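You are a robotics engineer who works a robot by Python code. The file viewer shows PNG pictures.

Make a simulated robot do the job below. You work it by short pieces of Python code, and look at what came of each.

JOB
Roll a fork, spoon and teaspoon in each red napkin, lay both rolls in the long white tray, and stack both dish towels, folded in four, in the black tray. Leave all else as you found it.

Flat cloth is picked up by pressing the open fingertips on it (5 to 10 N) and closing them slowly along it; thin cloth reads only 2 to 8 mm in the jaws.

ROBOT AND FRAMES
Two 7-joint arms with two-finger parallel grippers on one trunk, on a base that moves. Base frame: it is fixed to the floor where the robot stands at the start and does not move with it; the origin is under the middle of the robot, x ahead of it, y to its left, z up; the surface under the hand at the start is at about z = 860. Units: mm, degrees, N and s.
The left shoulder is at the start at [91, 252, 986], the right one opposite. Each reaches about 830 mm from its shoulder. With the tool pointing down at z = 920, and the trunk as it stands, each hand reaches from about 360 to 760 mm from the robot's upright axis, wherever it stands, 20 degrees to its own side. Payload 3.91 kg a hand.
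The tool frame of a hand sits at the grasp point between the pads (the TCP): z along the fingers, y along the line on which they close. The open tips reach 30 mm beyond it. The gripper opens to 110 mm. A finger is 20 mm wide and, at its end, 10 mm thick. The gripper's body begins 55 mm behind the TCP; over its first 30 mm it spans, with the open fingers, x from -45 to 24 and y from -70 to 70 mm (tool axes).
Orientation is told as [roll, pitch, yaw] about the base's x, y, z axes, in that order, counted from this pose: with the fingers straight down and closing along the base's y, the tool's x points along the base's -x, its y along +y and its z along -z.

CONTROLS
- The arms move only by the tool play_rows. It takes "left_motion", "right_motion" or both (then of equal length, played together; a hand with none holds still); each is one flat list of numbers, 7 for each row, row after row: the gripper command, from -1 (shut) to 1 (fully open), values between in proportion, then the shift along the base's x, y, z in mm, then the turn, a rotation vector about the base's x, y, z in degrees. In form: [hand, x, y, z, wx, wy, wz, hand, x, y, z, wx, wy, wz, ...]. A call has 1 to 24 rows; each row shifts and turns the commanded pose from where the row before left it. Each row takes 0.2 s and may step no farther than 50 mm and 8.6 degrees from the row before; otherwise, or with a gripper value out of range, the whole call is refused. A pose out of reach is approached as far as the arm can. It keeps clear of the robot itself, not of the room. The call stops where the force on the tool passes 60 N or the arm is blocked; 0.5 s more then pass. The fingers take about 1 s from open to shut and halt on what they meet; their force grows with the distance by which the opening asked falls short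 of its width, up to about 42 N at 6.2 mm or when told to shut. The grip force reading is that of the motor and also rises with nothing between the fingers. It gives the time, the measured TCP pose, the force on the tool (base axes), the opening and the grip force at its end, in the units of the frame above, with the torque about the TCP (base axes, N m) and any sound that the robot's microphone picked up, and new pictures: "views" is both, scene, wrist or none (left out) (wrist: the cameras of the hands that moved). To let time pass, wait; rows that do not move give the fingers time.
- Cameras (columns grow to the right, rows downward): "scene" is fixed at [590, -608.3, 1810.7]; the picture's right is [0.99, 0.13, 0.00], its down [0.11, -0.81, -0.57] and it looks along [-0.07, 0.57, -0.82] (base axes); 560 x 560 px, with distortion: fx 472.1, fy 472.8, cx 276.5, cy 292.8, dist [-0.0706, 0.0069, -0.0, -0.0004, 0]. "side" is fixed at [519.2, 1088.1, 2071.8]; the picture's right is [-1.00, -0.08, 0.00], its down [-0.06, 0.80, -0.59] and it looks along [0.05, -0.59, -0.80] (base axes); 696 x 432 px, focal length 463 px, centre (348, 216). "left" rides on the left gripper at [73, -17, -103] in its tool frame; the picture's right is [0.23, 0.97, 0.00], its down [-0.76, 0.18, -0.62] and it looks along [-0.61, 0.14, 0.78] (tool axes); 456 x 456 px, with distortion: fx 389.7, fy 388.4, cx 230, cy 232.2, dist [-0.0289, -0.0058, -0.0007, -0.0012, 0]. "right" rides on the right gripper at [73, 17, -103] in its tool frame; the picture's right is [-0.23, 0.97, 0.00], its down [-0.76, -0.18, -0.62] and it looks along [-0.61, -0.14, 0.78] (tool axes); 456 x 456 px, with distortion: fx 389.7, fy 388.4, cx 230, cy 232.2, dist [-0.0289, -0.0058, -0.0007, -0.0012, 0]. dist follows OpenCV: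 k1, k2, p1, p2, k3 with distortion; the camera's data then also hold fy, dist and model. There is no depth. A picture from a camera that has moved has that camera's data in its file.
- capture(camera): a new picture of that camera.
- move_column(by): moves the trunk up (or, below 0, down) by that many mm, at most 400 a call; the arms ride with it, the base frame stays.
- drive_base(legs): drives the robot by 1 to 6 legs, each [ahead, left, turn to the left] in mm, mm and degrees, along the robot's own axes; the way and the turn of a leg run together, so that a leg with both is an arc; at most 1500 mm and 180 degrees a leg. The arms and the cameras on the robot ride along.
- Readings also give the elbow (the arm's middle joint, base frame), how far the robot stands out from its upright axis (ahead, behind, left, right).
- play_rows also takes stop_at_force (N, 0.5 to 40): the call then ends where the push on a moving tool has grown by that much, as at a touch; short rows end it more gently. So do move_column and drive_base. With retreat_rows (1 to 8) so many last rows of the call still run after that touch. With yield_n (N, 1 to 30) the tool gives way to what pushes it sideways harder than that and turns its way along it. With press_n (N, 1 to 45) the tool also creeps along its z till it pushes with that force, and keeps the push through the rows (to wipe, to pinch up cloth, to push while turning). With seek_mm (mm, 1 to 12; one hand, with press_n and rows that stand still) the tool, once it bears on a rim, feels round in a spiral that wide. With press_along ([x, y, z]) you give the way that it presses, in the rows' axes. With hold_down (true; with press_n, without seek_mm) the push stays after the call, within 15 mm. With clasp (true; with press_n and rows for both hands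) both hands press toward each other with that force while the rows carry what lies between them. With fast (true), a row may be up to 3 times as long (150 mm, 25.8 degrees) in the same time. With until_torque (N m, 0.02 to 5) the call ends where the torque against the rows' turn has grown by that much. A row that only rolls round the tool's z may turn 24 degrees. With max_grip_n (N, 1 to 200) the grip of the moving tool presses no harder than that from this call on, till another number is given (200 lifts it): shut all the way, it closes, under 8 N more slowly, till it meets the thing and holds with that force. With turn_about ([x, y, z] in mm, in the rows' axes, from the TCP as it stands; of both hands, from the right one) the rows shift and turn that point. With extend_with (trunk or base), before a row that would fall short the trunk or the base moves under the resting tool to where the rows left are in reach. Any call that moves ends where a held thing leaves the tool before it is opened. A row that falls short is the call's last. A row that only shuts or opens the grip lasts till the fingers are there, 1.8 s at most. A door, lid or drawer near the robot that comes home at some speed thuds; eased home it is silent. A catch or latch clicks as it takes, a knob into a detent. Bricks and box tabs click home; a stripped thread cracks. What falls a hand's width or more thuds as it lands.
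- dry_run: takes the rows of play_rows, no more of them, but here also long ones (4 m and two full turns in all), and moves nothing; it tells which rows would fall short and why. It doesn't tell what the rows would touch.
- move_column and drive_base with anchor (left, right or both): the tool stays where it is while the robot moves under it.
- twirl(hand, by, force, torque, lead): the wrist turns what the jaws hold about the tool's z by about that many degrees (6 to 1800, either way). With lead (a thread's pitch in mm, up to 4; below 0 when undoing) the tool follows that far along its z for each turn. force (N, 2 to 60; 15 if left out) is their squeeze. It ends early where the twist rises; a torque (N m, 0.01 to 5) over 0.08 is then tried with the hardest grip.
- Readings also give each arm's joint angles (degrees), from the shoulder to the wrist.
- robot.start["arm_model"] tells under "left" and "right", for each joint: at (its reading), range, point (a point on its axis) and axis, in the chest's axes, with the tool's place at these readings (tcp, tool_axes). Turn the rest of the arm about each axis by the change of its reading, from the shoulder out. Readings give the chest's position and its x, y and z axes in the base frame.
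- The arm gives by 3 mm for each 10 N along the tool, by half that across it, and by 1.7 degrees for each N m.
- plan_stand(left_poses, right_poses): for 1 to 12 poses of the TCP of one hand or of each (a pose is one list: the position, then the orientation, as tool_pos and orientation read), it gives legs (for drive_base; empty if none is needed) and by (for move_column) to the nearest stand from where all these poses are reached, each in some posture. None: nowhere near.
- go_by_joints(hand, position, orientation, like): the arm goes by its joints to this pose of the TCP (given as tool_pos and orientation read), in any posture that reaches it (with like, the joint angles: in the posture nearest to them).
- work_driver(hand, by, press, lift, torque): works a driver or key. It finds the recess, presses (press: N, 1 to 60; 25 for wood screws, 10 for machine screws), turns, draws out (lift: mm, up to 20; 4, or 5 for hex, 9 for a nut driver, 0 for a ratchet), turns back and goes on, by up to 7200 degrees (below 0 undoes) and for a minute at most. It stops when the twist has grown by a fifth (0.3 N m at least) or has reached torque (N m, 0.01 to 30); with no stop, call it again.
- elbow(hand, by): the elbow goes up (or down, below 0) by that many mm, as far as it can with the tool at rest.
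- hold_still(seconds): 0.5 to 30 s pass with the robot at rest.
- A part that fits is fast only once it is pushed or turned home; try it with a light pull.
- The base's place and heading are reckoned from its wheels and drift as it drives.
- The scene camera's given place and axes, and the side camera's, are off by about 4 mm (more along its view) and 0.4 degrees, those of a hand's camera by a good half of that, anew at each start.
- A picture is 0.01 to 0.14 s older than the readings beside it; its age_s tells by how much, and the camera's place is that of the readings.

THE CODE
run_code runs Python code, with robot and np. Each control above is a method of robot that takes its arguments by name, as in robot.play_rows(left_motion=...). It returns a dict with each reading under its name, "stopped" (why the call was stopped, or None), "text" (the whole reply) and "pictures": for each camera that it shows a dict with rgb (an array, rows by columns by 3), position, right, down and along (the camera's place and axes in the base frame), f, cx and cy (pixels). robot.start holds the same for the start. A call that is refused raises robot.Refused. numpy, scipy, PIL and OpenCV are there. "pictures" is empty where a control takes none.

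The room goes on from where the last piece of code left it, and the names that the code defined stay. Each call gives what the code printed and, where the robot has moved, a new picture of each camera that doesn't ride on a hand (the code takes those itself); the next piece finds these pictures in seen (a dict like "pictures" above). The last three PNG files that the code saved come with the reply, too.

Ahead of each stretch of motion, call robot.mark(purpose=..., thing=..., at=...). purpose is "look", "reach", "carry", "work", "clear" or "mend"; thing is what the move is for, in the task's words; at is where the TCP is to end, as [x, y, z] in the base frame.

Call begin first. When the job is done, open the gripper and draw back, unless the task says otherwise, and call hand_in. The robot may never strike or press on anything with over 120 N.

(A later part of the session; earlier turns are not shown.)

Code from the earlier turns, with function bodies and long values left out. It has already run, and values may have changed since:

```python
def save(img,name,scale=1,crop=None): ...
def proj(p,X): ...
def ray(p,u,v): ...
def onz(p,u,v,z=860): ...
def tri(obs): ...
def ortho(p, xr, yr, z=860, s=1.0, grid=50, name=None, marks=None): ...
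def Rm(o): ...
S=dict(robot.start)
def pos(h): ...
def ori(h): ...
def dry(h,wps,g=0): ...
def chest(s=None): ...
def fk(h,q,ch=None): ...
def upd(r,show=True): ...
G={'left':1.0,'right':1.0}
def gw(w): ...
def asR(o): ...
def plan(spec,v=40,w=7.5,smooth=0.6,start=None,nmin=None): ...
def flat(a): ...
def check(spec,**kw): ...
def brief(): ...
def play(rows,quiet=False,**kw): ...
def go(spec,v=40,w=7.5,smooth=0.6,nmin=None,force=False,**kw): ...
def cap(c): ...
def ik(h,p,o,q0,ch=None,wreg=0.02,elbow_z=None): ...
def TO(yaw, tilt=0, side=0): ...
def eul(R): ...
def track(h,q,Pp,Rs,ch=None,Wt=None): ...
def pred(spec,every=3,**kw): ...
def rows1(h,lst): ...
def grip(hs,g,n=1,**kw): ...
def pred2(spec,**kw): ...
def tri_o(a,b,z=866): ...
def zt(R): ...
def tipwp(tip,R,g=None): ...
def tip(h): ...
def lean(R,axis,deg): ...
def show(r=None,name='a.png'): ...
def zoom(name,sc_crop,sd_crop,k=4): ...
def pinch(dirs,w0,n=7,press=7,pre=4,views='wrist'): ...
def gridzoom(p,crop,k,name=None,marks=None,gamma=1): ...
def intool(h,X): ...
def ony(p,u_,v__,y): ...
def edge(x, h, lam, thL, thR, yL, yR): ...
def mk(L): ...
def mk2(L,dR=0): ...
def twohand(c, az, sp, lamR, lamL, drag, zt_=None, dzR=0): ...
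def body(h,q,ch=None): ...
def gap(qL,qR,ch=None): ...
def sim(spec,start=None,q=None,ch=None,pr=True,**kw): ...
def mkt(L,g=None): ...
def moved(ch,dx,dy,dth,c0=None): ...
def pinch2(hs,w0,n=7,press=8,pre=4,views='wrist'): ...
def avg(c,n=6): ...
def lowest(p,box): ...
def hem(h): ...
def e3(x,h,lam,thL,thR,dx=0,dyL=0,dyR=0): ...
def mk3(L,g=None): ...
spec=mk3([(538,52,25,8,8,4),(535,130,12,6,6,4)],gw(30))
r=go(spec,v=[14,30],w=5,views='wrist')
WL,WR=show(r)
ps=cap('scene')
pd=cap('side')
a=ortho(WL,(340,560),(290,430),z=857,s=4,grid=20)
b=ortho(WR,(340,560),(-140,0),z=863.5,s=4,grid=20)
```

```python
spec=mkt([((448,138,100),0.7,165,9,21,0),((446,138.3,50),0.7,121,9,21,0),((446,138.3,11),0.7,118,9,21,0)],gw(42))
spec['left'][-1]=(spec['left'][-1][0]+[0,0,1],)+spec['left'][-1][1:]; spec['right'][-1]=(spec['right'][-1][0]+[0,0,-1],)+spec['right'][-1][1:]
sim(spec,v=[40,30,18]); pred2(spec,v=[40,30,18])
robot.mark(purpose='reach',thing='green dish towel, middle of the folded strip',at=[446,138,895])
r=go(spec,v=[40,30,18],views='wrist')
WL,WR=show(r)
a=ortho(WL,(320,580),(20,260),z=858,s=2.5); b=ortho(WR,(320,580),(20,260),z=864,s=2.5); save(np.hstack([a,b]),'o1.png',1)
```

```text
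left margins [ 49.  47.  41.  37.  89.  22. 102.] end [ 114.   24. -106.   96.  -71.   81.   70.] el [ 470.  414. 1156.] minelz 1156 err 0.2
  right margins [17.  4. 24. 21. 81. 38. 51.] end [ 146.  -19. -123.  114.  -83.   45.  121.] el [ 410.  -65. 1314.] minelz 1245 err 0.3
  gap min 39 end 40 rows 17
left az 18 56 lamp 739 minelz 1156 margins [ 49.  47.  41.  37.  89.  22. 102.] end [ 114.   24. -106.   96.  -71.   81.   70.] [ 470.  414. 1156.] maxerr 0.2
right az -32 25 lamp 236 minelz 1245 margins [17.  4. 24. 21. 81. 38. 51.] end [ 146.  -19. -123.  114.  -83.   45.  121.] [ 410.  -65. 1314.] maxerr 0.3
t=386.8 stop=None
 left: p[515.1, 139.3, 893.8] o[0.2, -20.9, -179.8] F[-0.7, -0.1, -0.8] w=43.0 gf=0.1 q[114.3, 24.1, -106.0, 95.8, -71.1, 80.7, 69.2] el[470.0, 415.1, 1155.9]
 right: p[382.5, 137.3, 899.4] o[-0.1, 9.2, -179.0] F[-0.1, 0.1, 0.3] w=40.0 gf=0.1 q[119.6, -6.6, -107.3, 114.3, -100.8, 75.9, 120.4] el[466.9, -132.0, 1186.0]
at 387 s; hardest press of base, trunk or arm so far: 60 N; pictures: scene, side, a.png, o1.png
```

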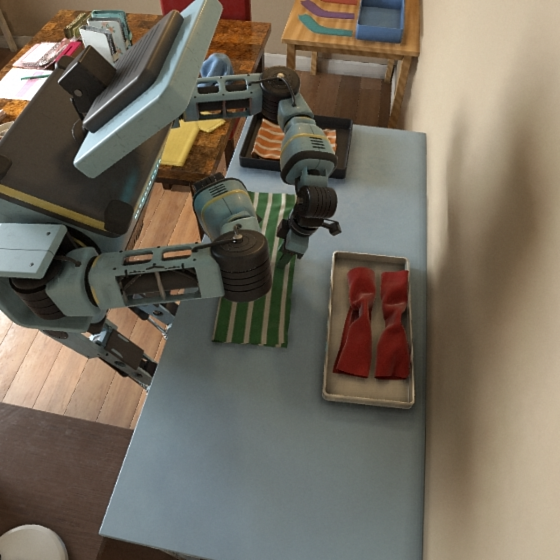

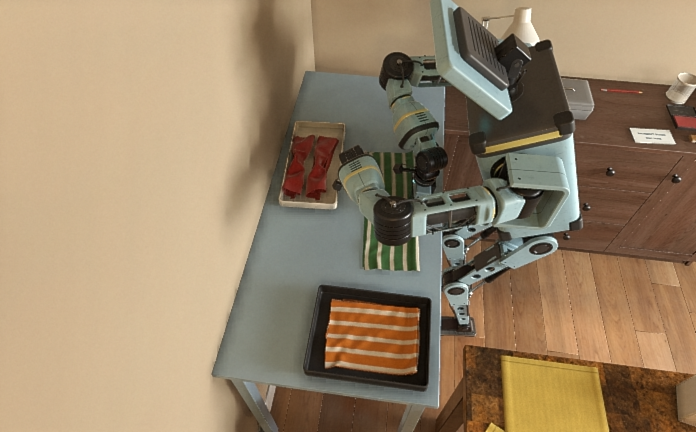

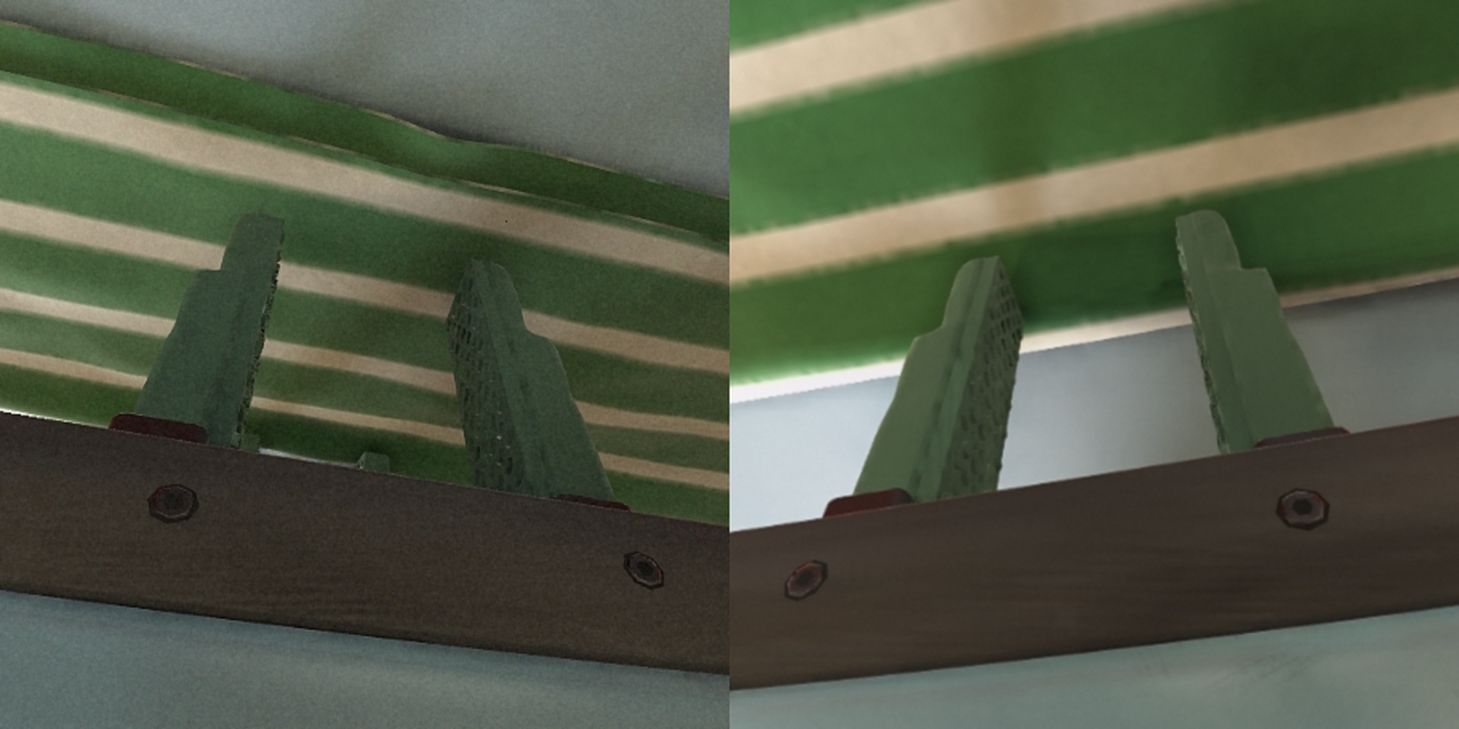

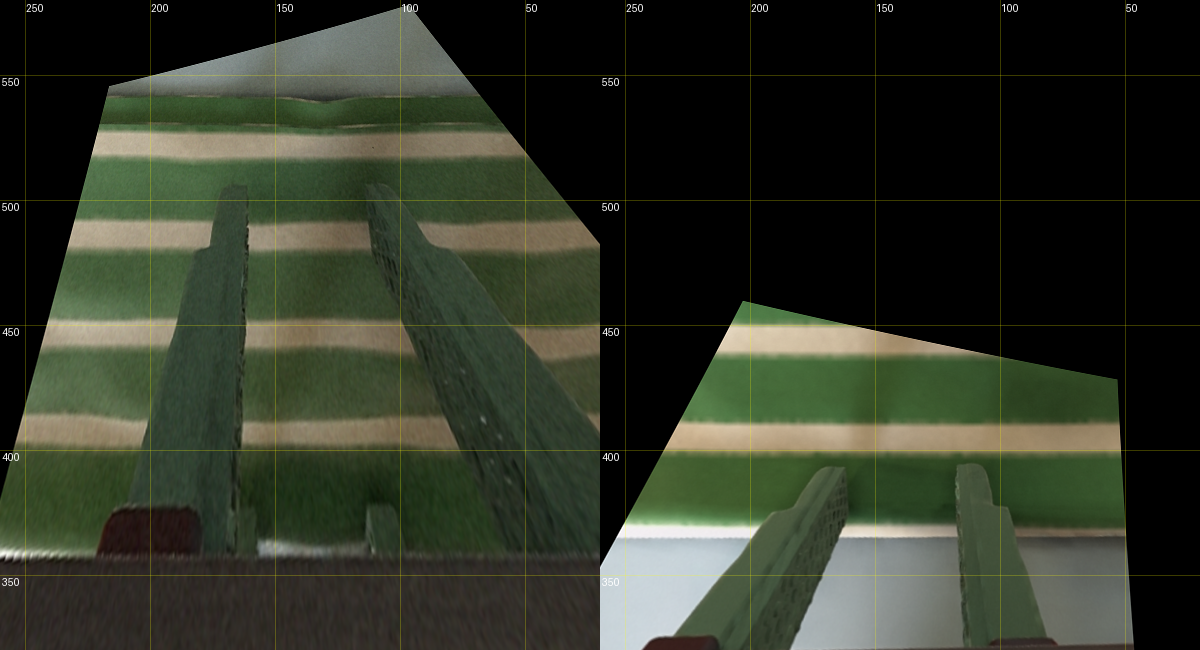

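```python
robot.mark(purpose='work',thing='green dish towel: pinch its centre line and lift for the second fold',at=[452,138,1025])
r=pinch2(['left','right'],42,pre=3)
WL,WR=show(r,'b.png')
if min(S['left_gripper_width'],S['right_gripper_width'])>2.4:
    spec=mkt([((447,138.3,60),0.7,118,9,21,0),((455,138.3,140),0.7,118,9,21,0)],-1)
    r=go(spec,v=25,views='wrist')
    WL,WR=show(r)
    a,b=zoom('z.png',(190,150,340,350),(330,120,470,290),k=4)
```

```text
{'left_mean force': [-0.63, 1.15, 7.5], 'right_mean force': [0.61, 0.64, 7.43]}
t=395.3 stop=None
 left: p[515.7, 139.4, 887.4] o[0.2, -20.7, -179.7] F[-1.6, 1.5, 8.9] w=3.5 gf=10.9 q[113.6, 23.9, -106.2, 95.3, -71.8, 80.2, 68.9] el[470.1, 414.0, 1152.2]
 right: p[381.9, 138.4, 892.9] o[-0.1, 9.1, -179.2] F[0.9, 1.0, 7.1] w=2.0 gf=41.7 q[118.7, -6.9, -107.9, 113.7, -101.6, 75.6, 120.6] el[467.2, -130.9, 1181.1]
at 395 s; hardest press of base, trunk or arm so far: 60 N; pictures: scene, side, b.png
```

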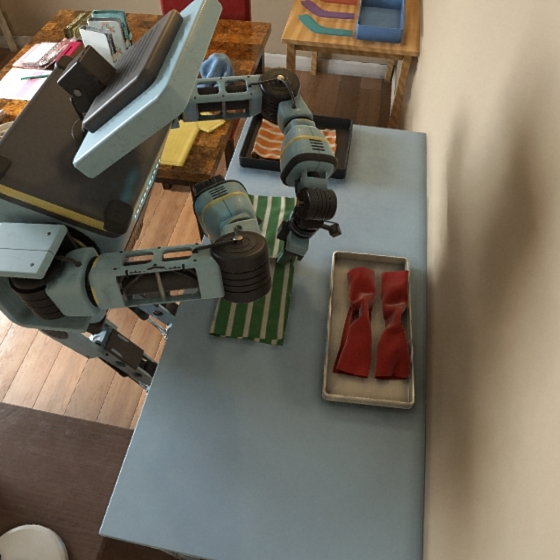

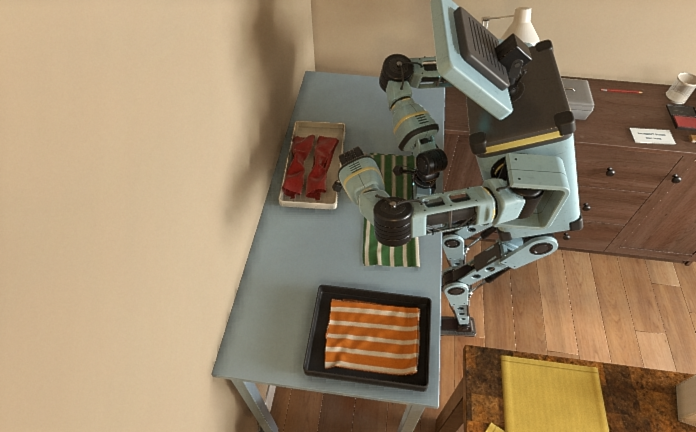

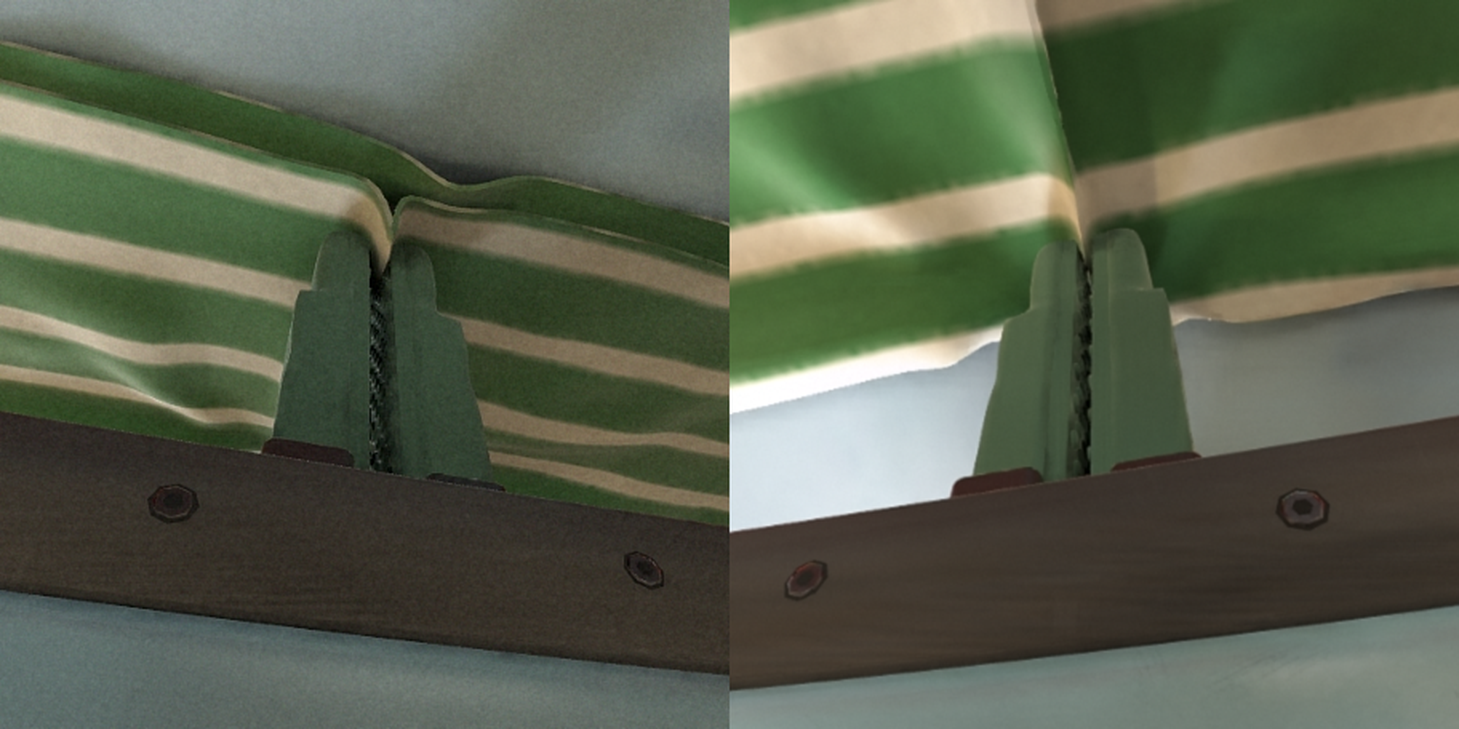

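```python
ps2=seen['scene']; pd2=seen['side']
a=ortho(ps2,(340,570),(-150,-10),z=866,s=4,grid=20)
b=ortho(pd2,(340,570),(300,420),z=866,s=4,grid=20)
save(np.hstack([b,a]),'o1.png',1)
WL=avg('left',4); gridzoom(WL,(150,60,360,200),7,'g1.png',gamma=0.6)
WR=avg('right',4); gridzoom(WR,(110,60,340,260),6,'g2.png',gamma=0.6);
```

```text
at 395 s; hardest press of base, trunk or arm so far: 60 N; pictures: o1.png, g1.png, g2.png
```

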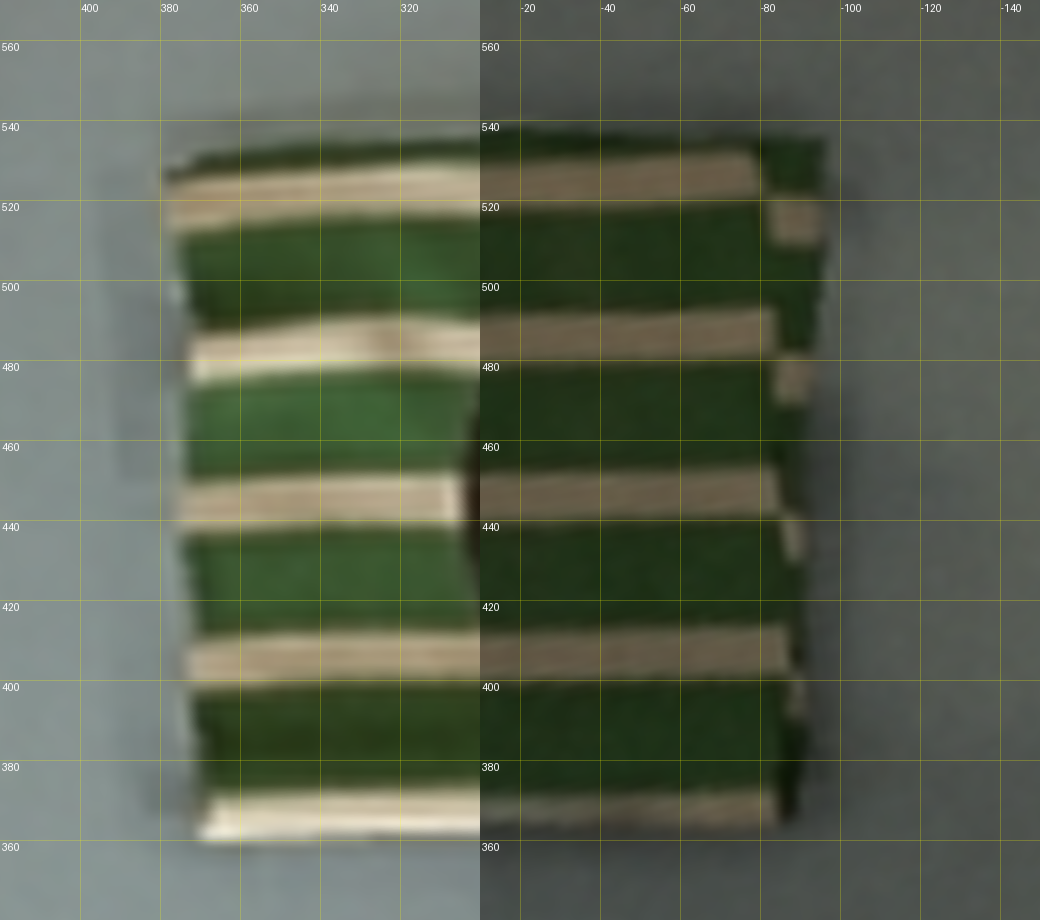

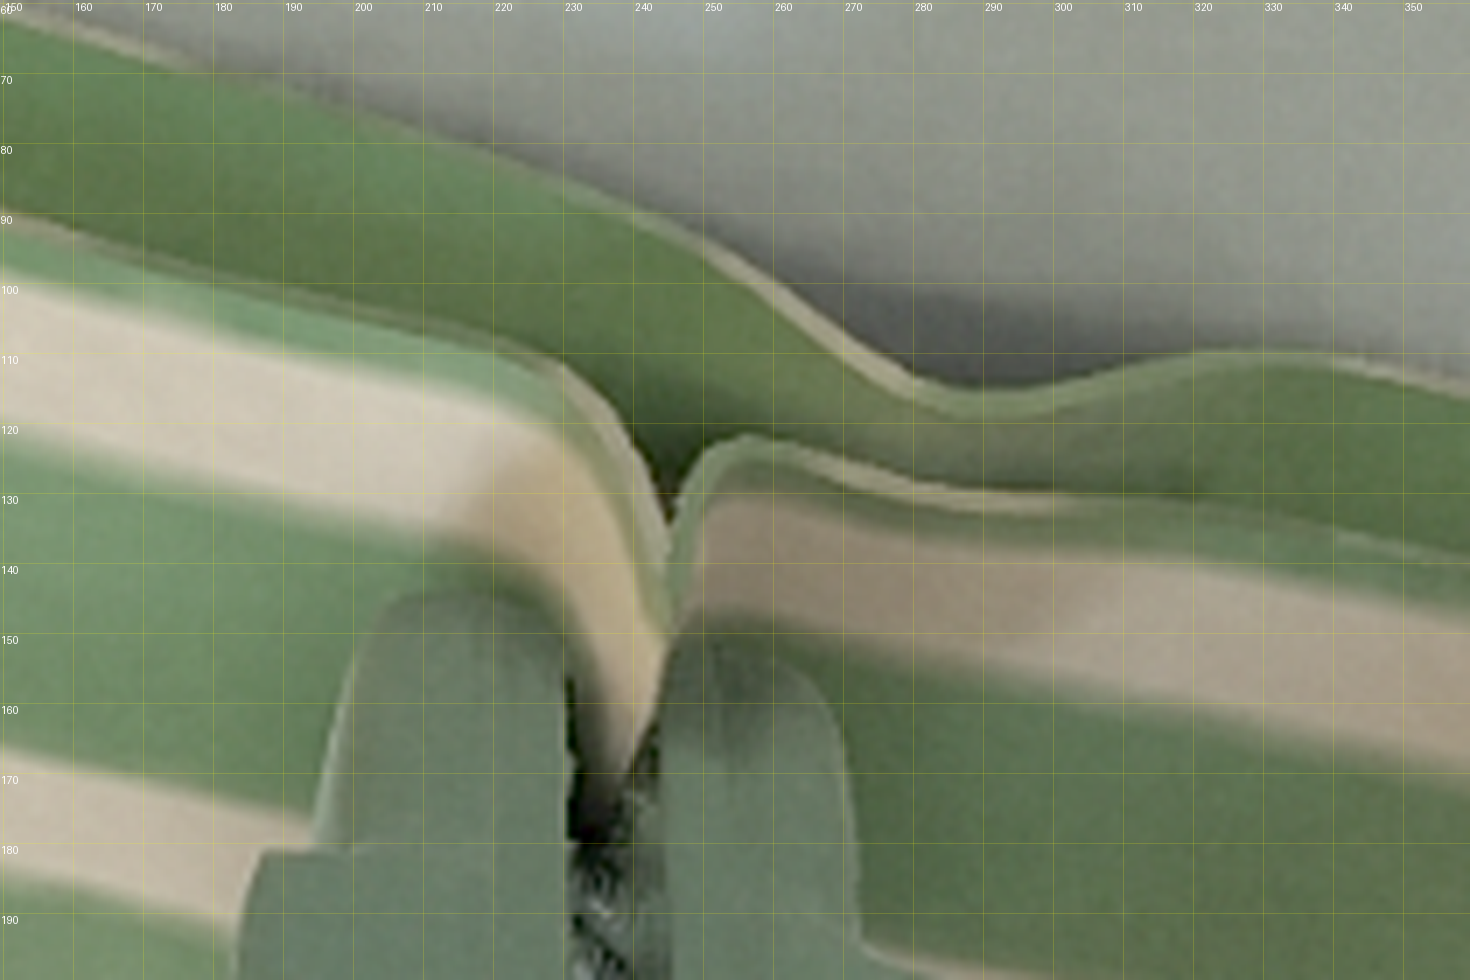

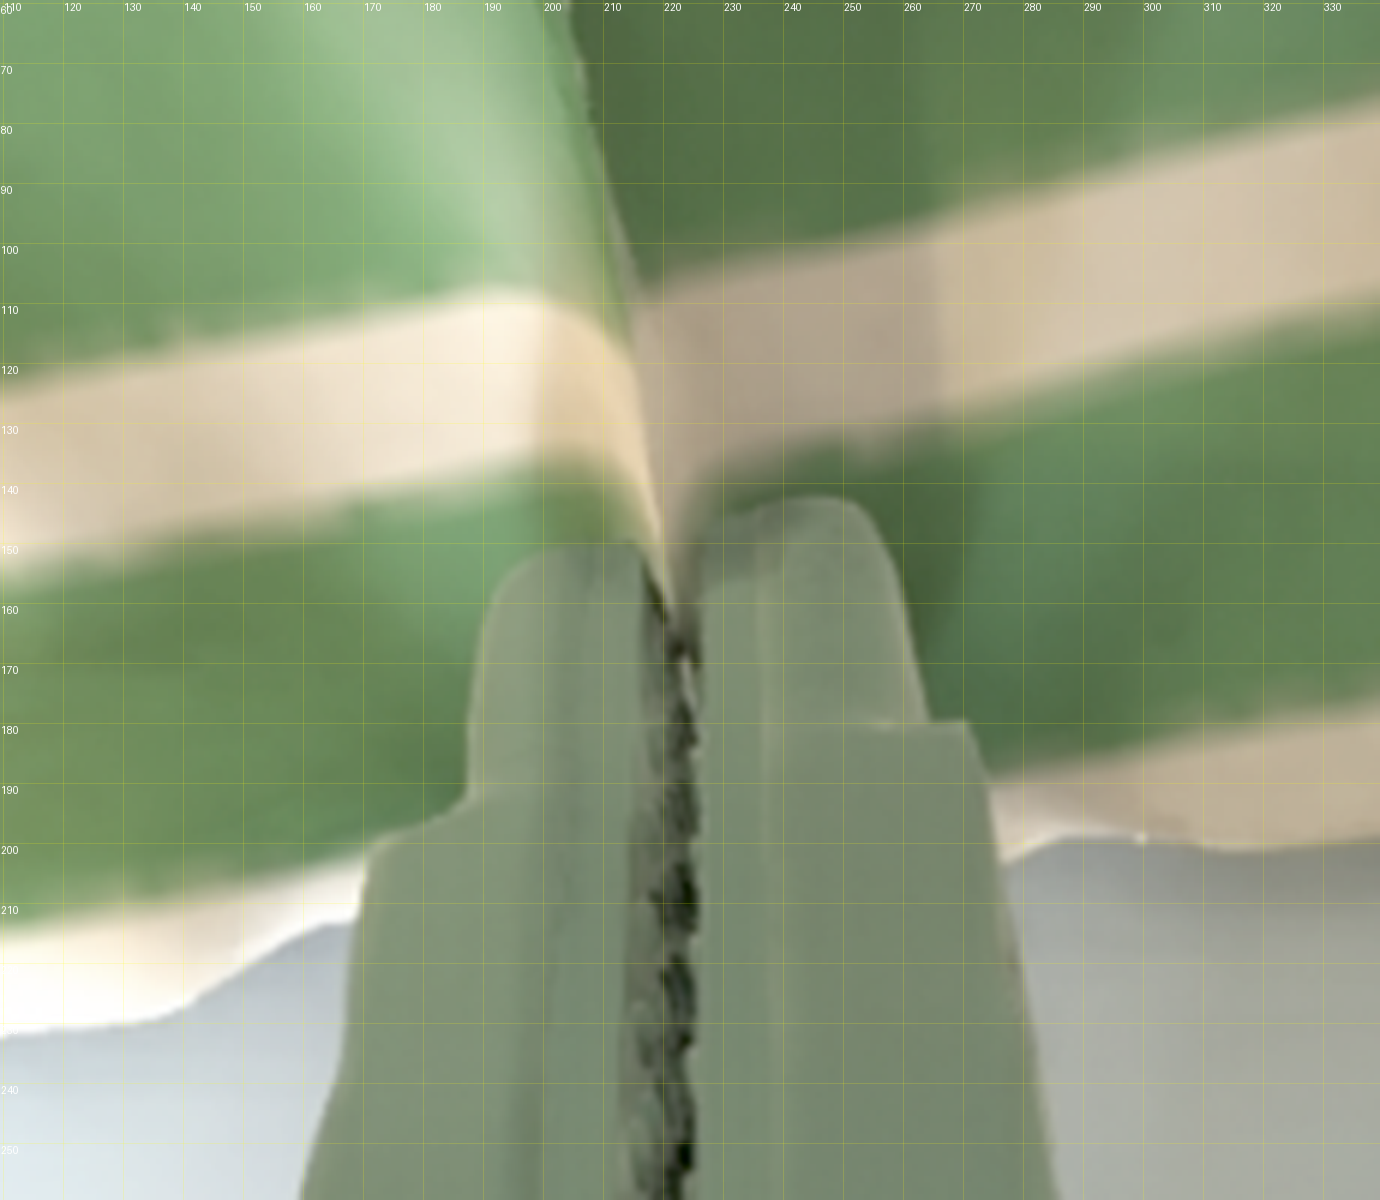

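```python
for nm,uv,z in [('top edge L',(190,100),859),('top edge R',(330,133),859),('bottom edge L',(200,75),857),('bottom edge R',(340,110),857),('bump',(290,116),862),('finger L tip',(215,144),858),('finger R tip',(255,151),858)]:
    print(nm,onz(WL,*uv,z).round(1))
print(tip('left'),tip('right'))
```

```text
top edge L [532.4 158.8 859. ]
top edge R [532.3 110.5 859. ]
bottom edge L [541.1 157.2 857. ]
bottom edge R [540.9 110.9 857. ]
bump [538. 127. 862.]
finger L tip [514.1 147.1 858. ]
finger R tip [515.  132.2 858. ]
[505.09651296 139.23975879 859.33685005] [386.64354124 138.51860159 863.27763091]
at 395 s; hardest press of base, trunk or arm so far: 60 N; pictures: none, as the robot has not moved
```

```python
robot.mark(purpose='mend',thing='green dish towel: catch the lower layer too',at=[540,135,888])
r=play(rows1('left',[[-1,0,0,6],[gw(36),0,0,3],[gw(36),0,0,0],[gw(36),13,-2,0],[gw(36),12,-2,-4]]),views='wrist')
WL=r['pictures']['left']; gridzoom(WL,(100,40,400,260),5,'g1.png',gamma=0.6);
```

```text
t=396.7 stop=None
 left: p[540.4, 135.6, 888.9] o[0.2, -20.8, -179.7] F[-0.6, 0.2, -0.6] w=36.2 gf=0.1 q[113.2, 21.8, -105.4, 89.0, -71.0, 82.2, 65.2] el[472.9, 402.0, 1150.0]
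 right: p[382.0, 138.5, 892.9] o[-0.1, 9.0, -179.2] F[0.5, 0.7, 7.6] w=2.0 gf=41.9 q[118.7, -6.9, -107.9, 113.8, -101.5, 75.6, 120.6] el[467.2, -130.9, 1181.1]
at 397 s; hardest press of base, trunk or arm so far: 60 N; pictures: scene, side, g1.png
```

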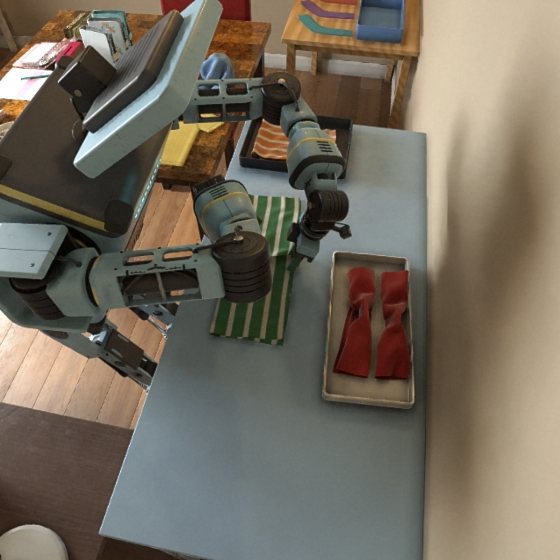

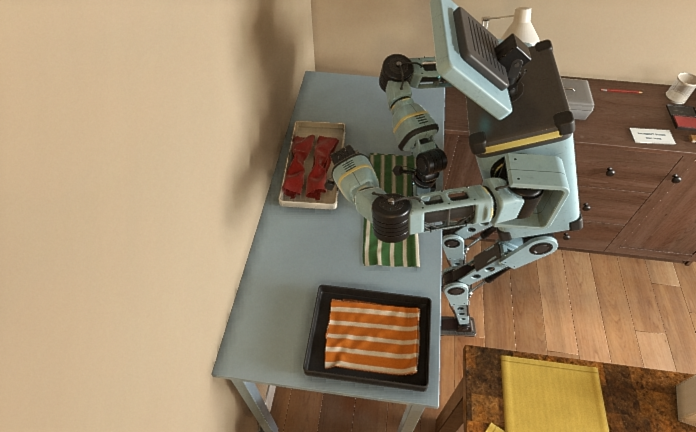

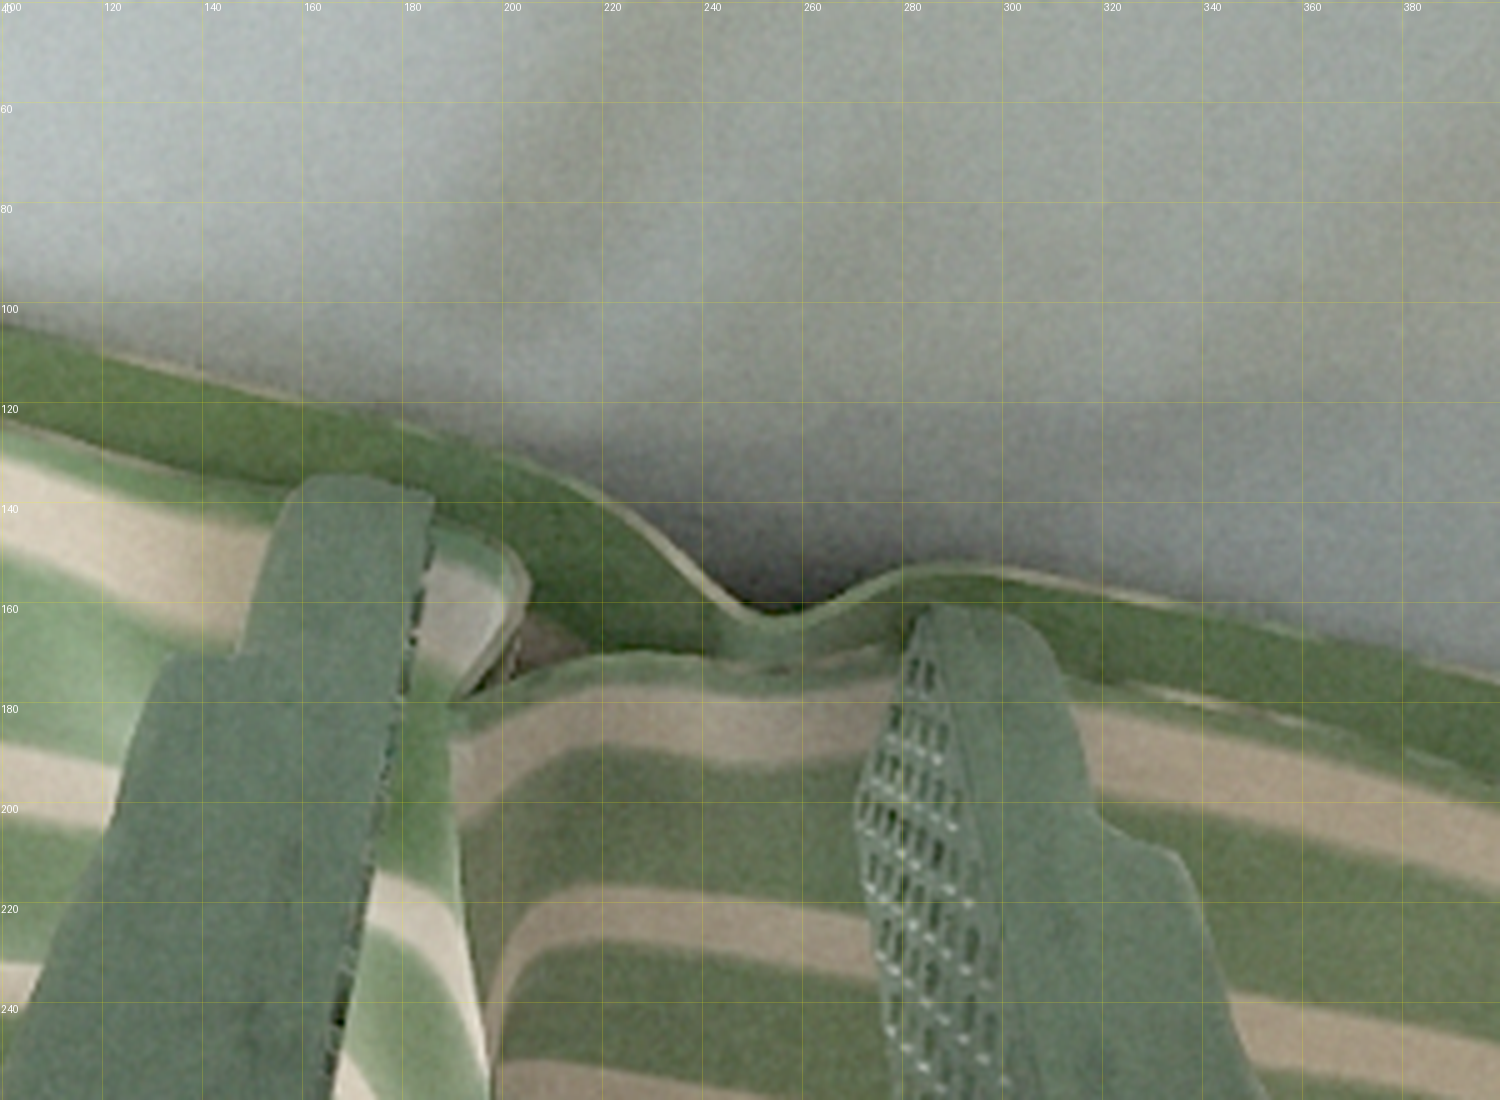

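```python
r=pinch2(['left'],36,pre=2,n=6)
WL=avg('left',3); gridzoom(WL,(150,60,360,220),6,'g1.png',gamma=0.6)
ps2=cap('scene'); pd2=cap('side')
a=ortho(ps2,(340,570),(-150,-10),z=866,s=4,grid=20)
b=ortho(pd2,(340,570),(300,420),z=866,s=4,grid=20)
save(np.hstack([b,a]),'o1.png',1)
```

```text
{'left_mean force': [-1.37, 0.28, 7.88], 'right_mean force': [0.93, 0.92, 7.77]}
t=400.3 stop=None
 left: p[540.1, 134.7, 887.6] o[0.3, -21.2, -179.5] F[-1.5, -0.5, 8.3] w=4.0 gf=42.2 q[112.8, 21.6, -105.3, 88.5, -70.8, 82.3, 65.0] el[473.9, 401.1, 1148.1]
 right: p[382.0, 138.4, 892.9] o[-0.1, 9.1, -179.2] F[0.9, 1.1, 7.6] w=2.0 gf=41.9 q[118.7, -6.9, -107.9, 113.7, -101.6, 75.6, 120.6] el[467.2, -130.9, 1181.1]
at 400 s; hardest press of base, trunk or arm so far: 60 N; pictures: scene, side, g1.png, o1.png
```

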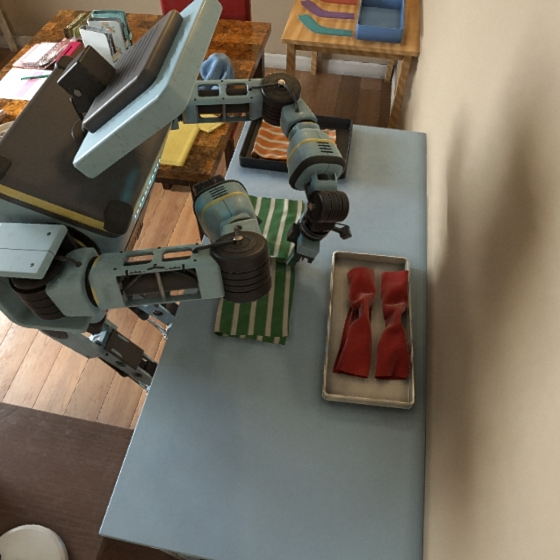

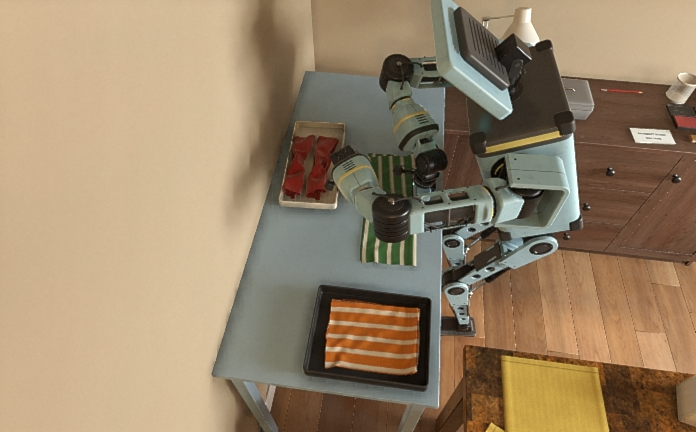

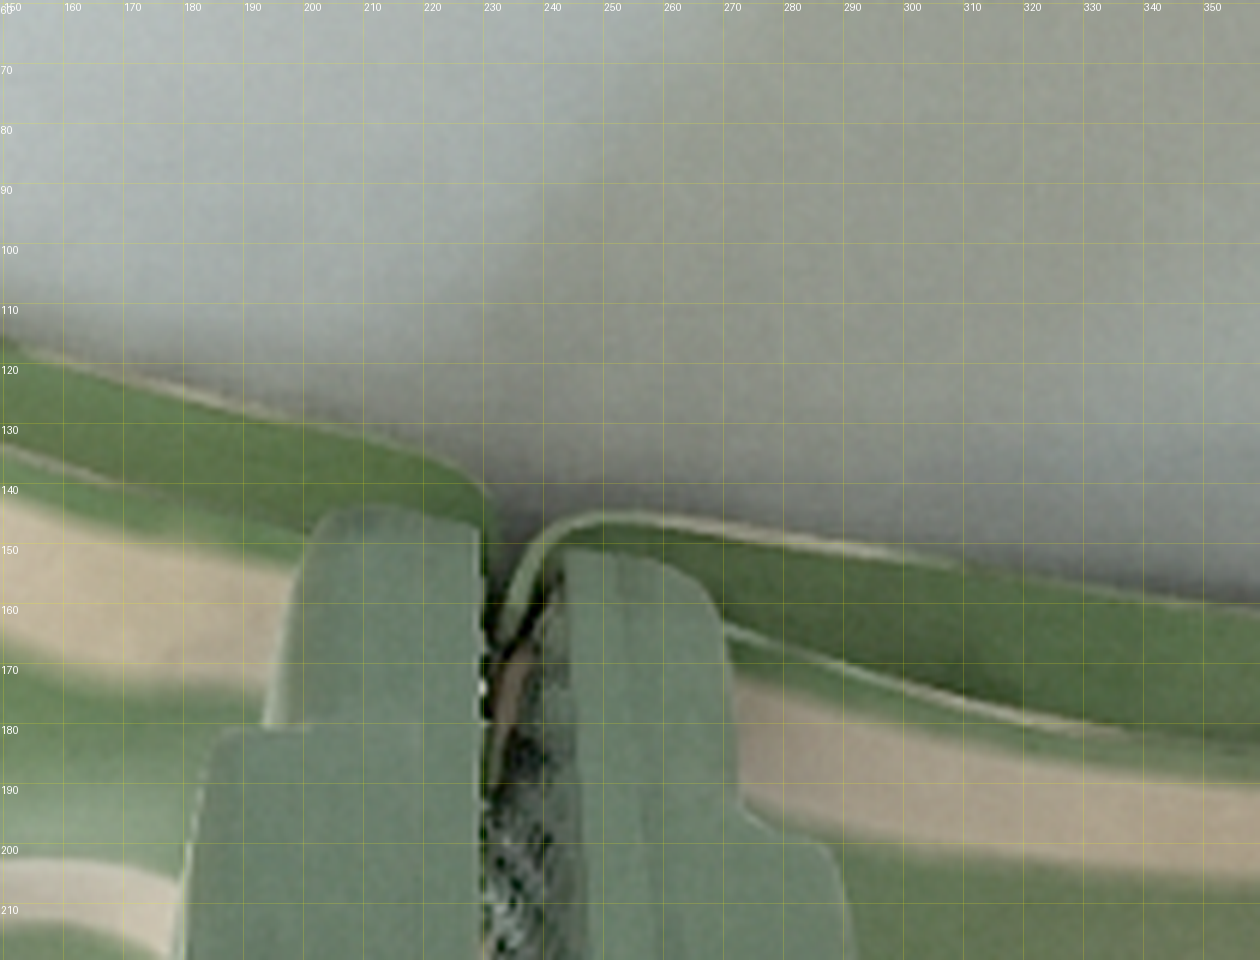

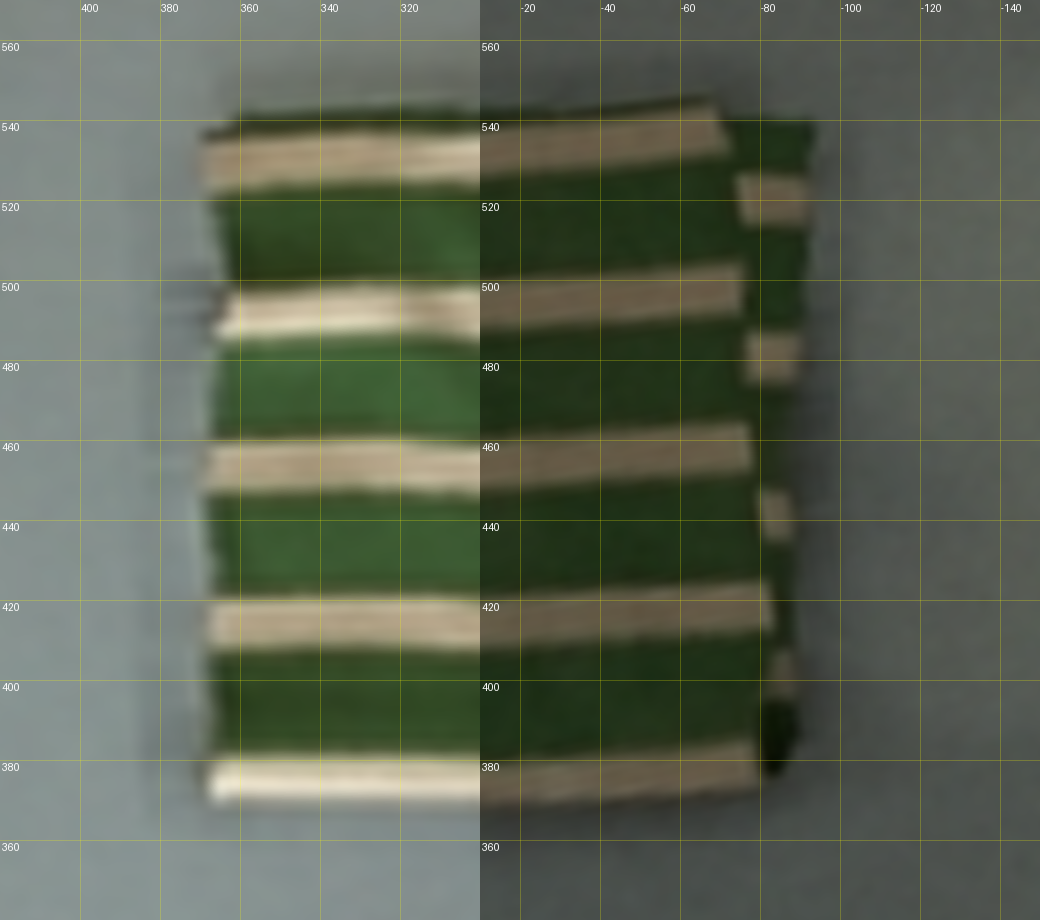

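```python
robot.mark(purpose='work',thing='green dish towel: lift by its centre line for the second fold',at=[462,137,1020])
spec=mkt([((458,136.6,50),-1.5,142,9,21,0),((462,137,130),-1.5,142,9,21,0)],-1)
r=go(spec,v=20,views='wrist')
WL,WR=show(r)
a,b=zoom('z.png',(190,150,340,350),(330,120,470,290),k=4)
```

```text
t=402.2 stop=None
 left: p[543.7, 135.4, 1009.0] o[-0.5, -20.8, 178.7] F[-0.5, -0.1, -1.2] w=2.8 gf=42.2 q[123.2, 22.6, -98.5, 90.2, -62.7, 93.8, 66.5] el[469.1, 406.0, 1208.8]
 right: p[386.9, 138.4, 1017.0] o[-0.1, 9.0, 178.8] F[0.0, 0.4, 0.2] w=2.0 gf=42.0 q[128.6, -3.3, -92.2, 114.5, -86.1, 85.3, 117.3] el[460.0, -149.0, 1244.9]
at 402 s; hardest press of base, trunk or arm so far: 60 N; pictures: scene, side, a.png, z.png
```

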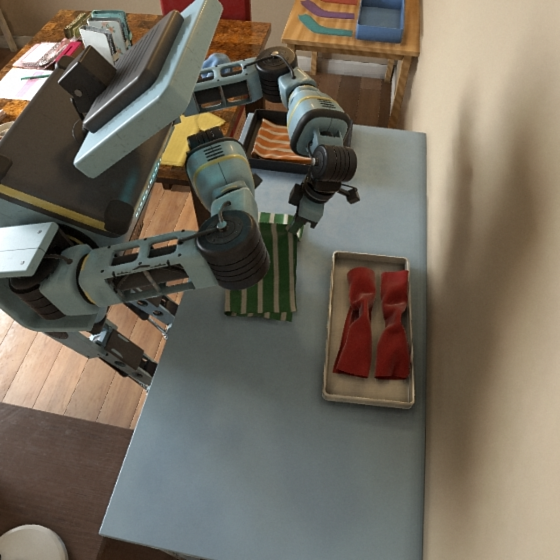

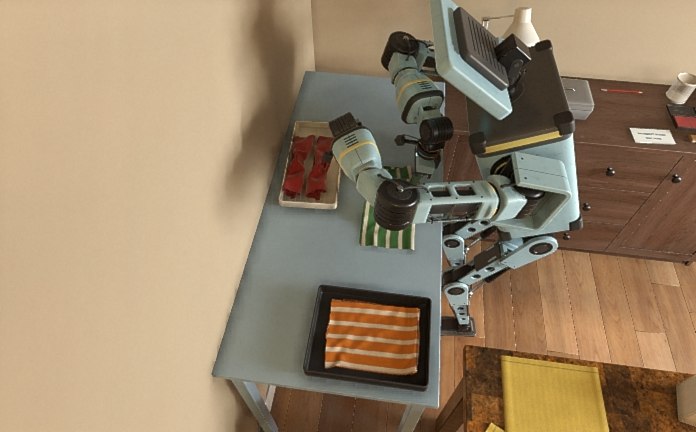

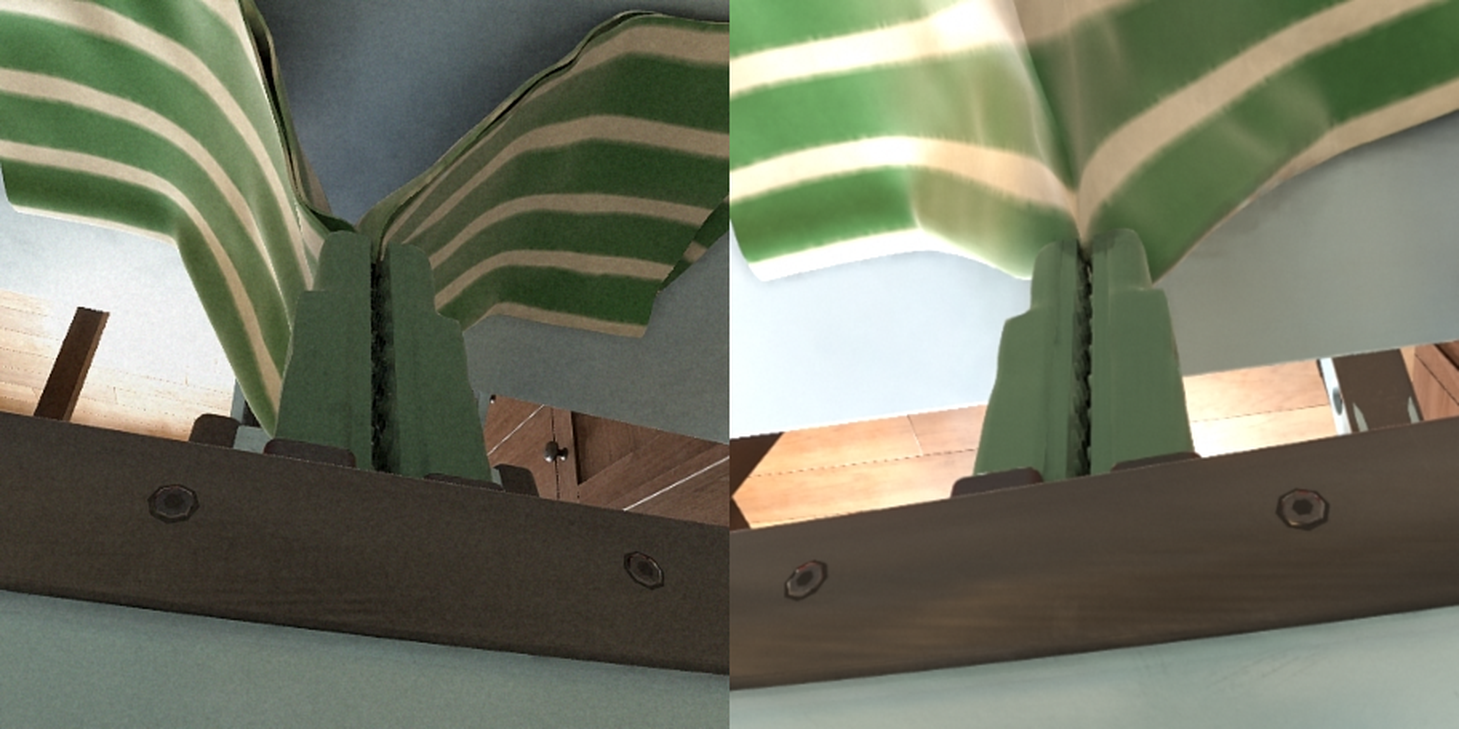

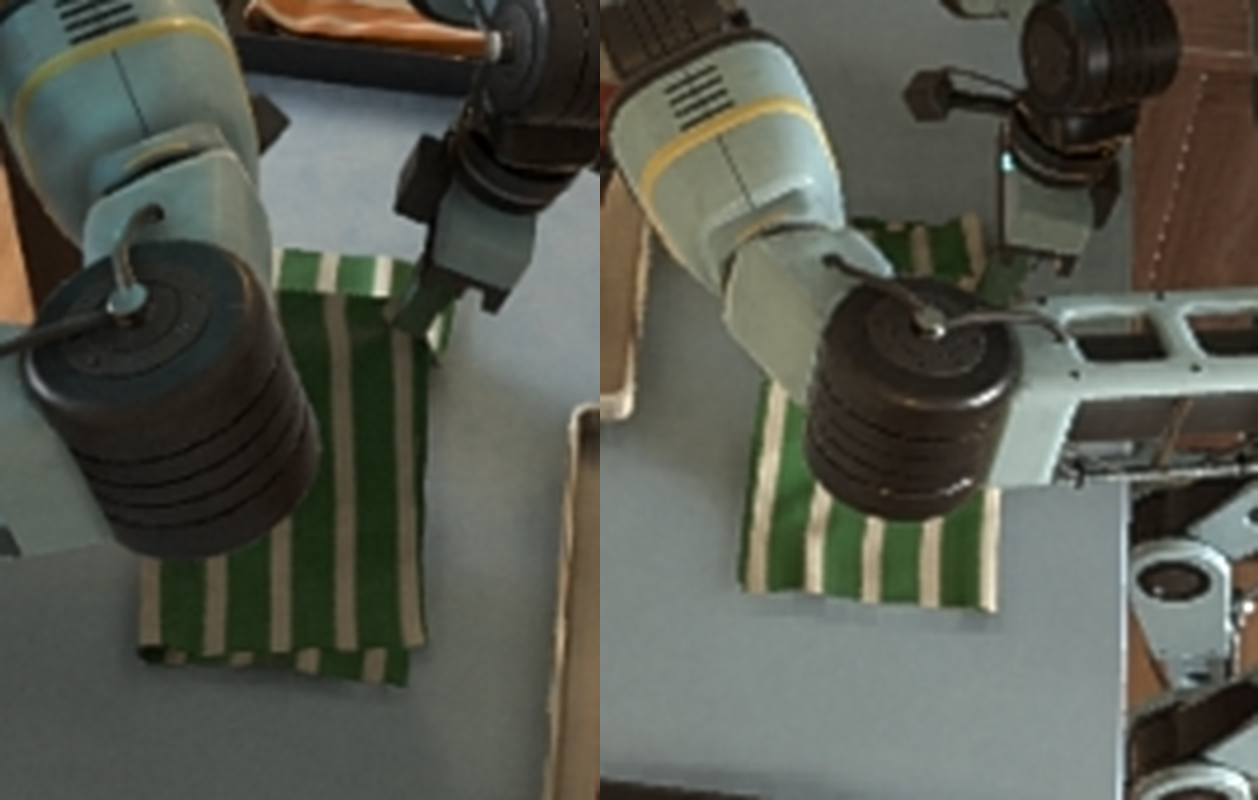

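```python
robot.mark(purpose='carry',thing='green dish towel to the black tray',at=[490,560,1200])
spec=mkt([((478,137,235),0,141,9,20,0),((525,155,305),25,140.5,14,16,0),((595,225,330),62,140,24,8,-12)],-1)
st1,q1=sim(spec,v=26,w=4.5)
r=go(spec,v=26,w=4.5,views='wrist')
WL,WR=show(r)
```

```text
left margins [ 23.  44.  48.  54. 101.  10.  65.] end [147.  45. -98.  86. -63.  93. 107.] el [ 376.  521. 1299.] minelz 1209 err 0.3
  right margins [32. 20. 55. 30. 74. 18. 55.] end [135.   3. -74.  87. -90.  89.  21.] el [ 448. -187. 1289.] minelz 1245 err 0.0
  gap min 54 end 73 rows 20
t=406.7 stop=None
 left: p[625.0, 294.1, 1212.7] o[12.4, -7.9, -120.2] F[-0.6, -0.4, -0.4] w=2.8 gf=42.3 q[146.5, 44.9, -97.9, 86.4, -63.3, 92.4, 106.0] el[374.9, 521.9, 1298.8]
 right: p[551.6, 154.7, 1216.5] o[13.0, 23.7, -113.3] F[-0.2, 0.4, -0.3] w=2.0 gf=42.6 q[134.8, 3.2, -74.8, 87.4, -89.9, 89.0, 21.8] el[448.2, -188.1, 1289.9]
at 407 s; hardest press of base, trunk or arm so far: 60 N; pictures: scene, side, a.png
```

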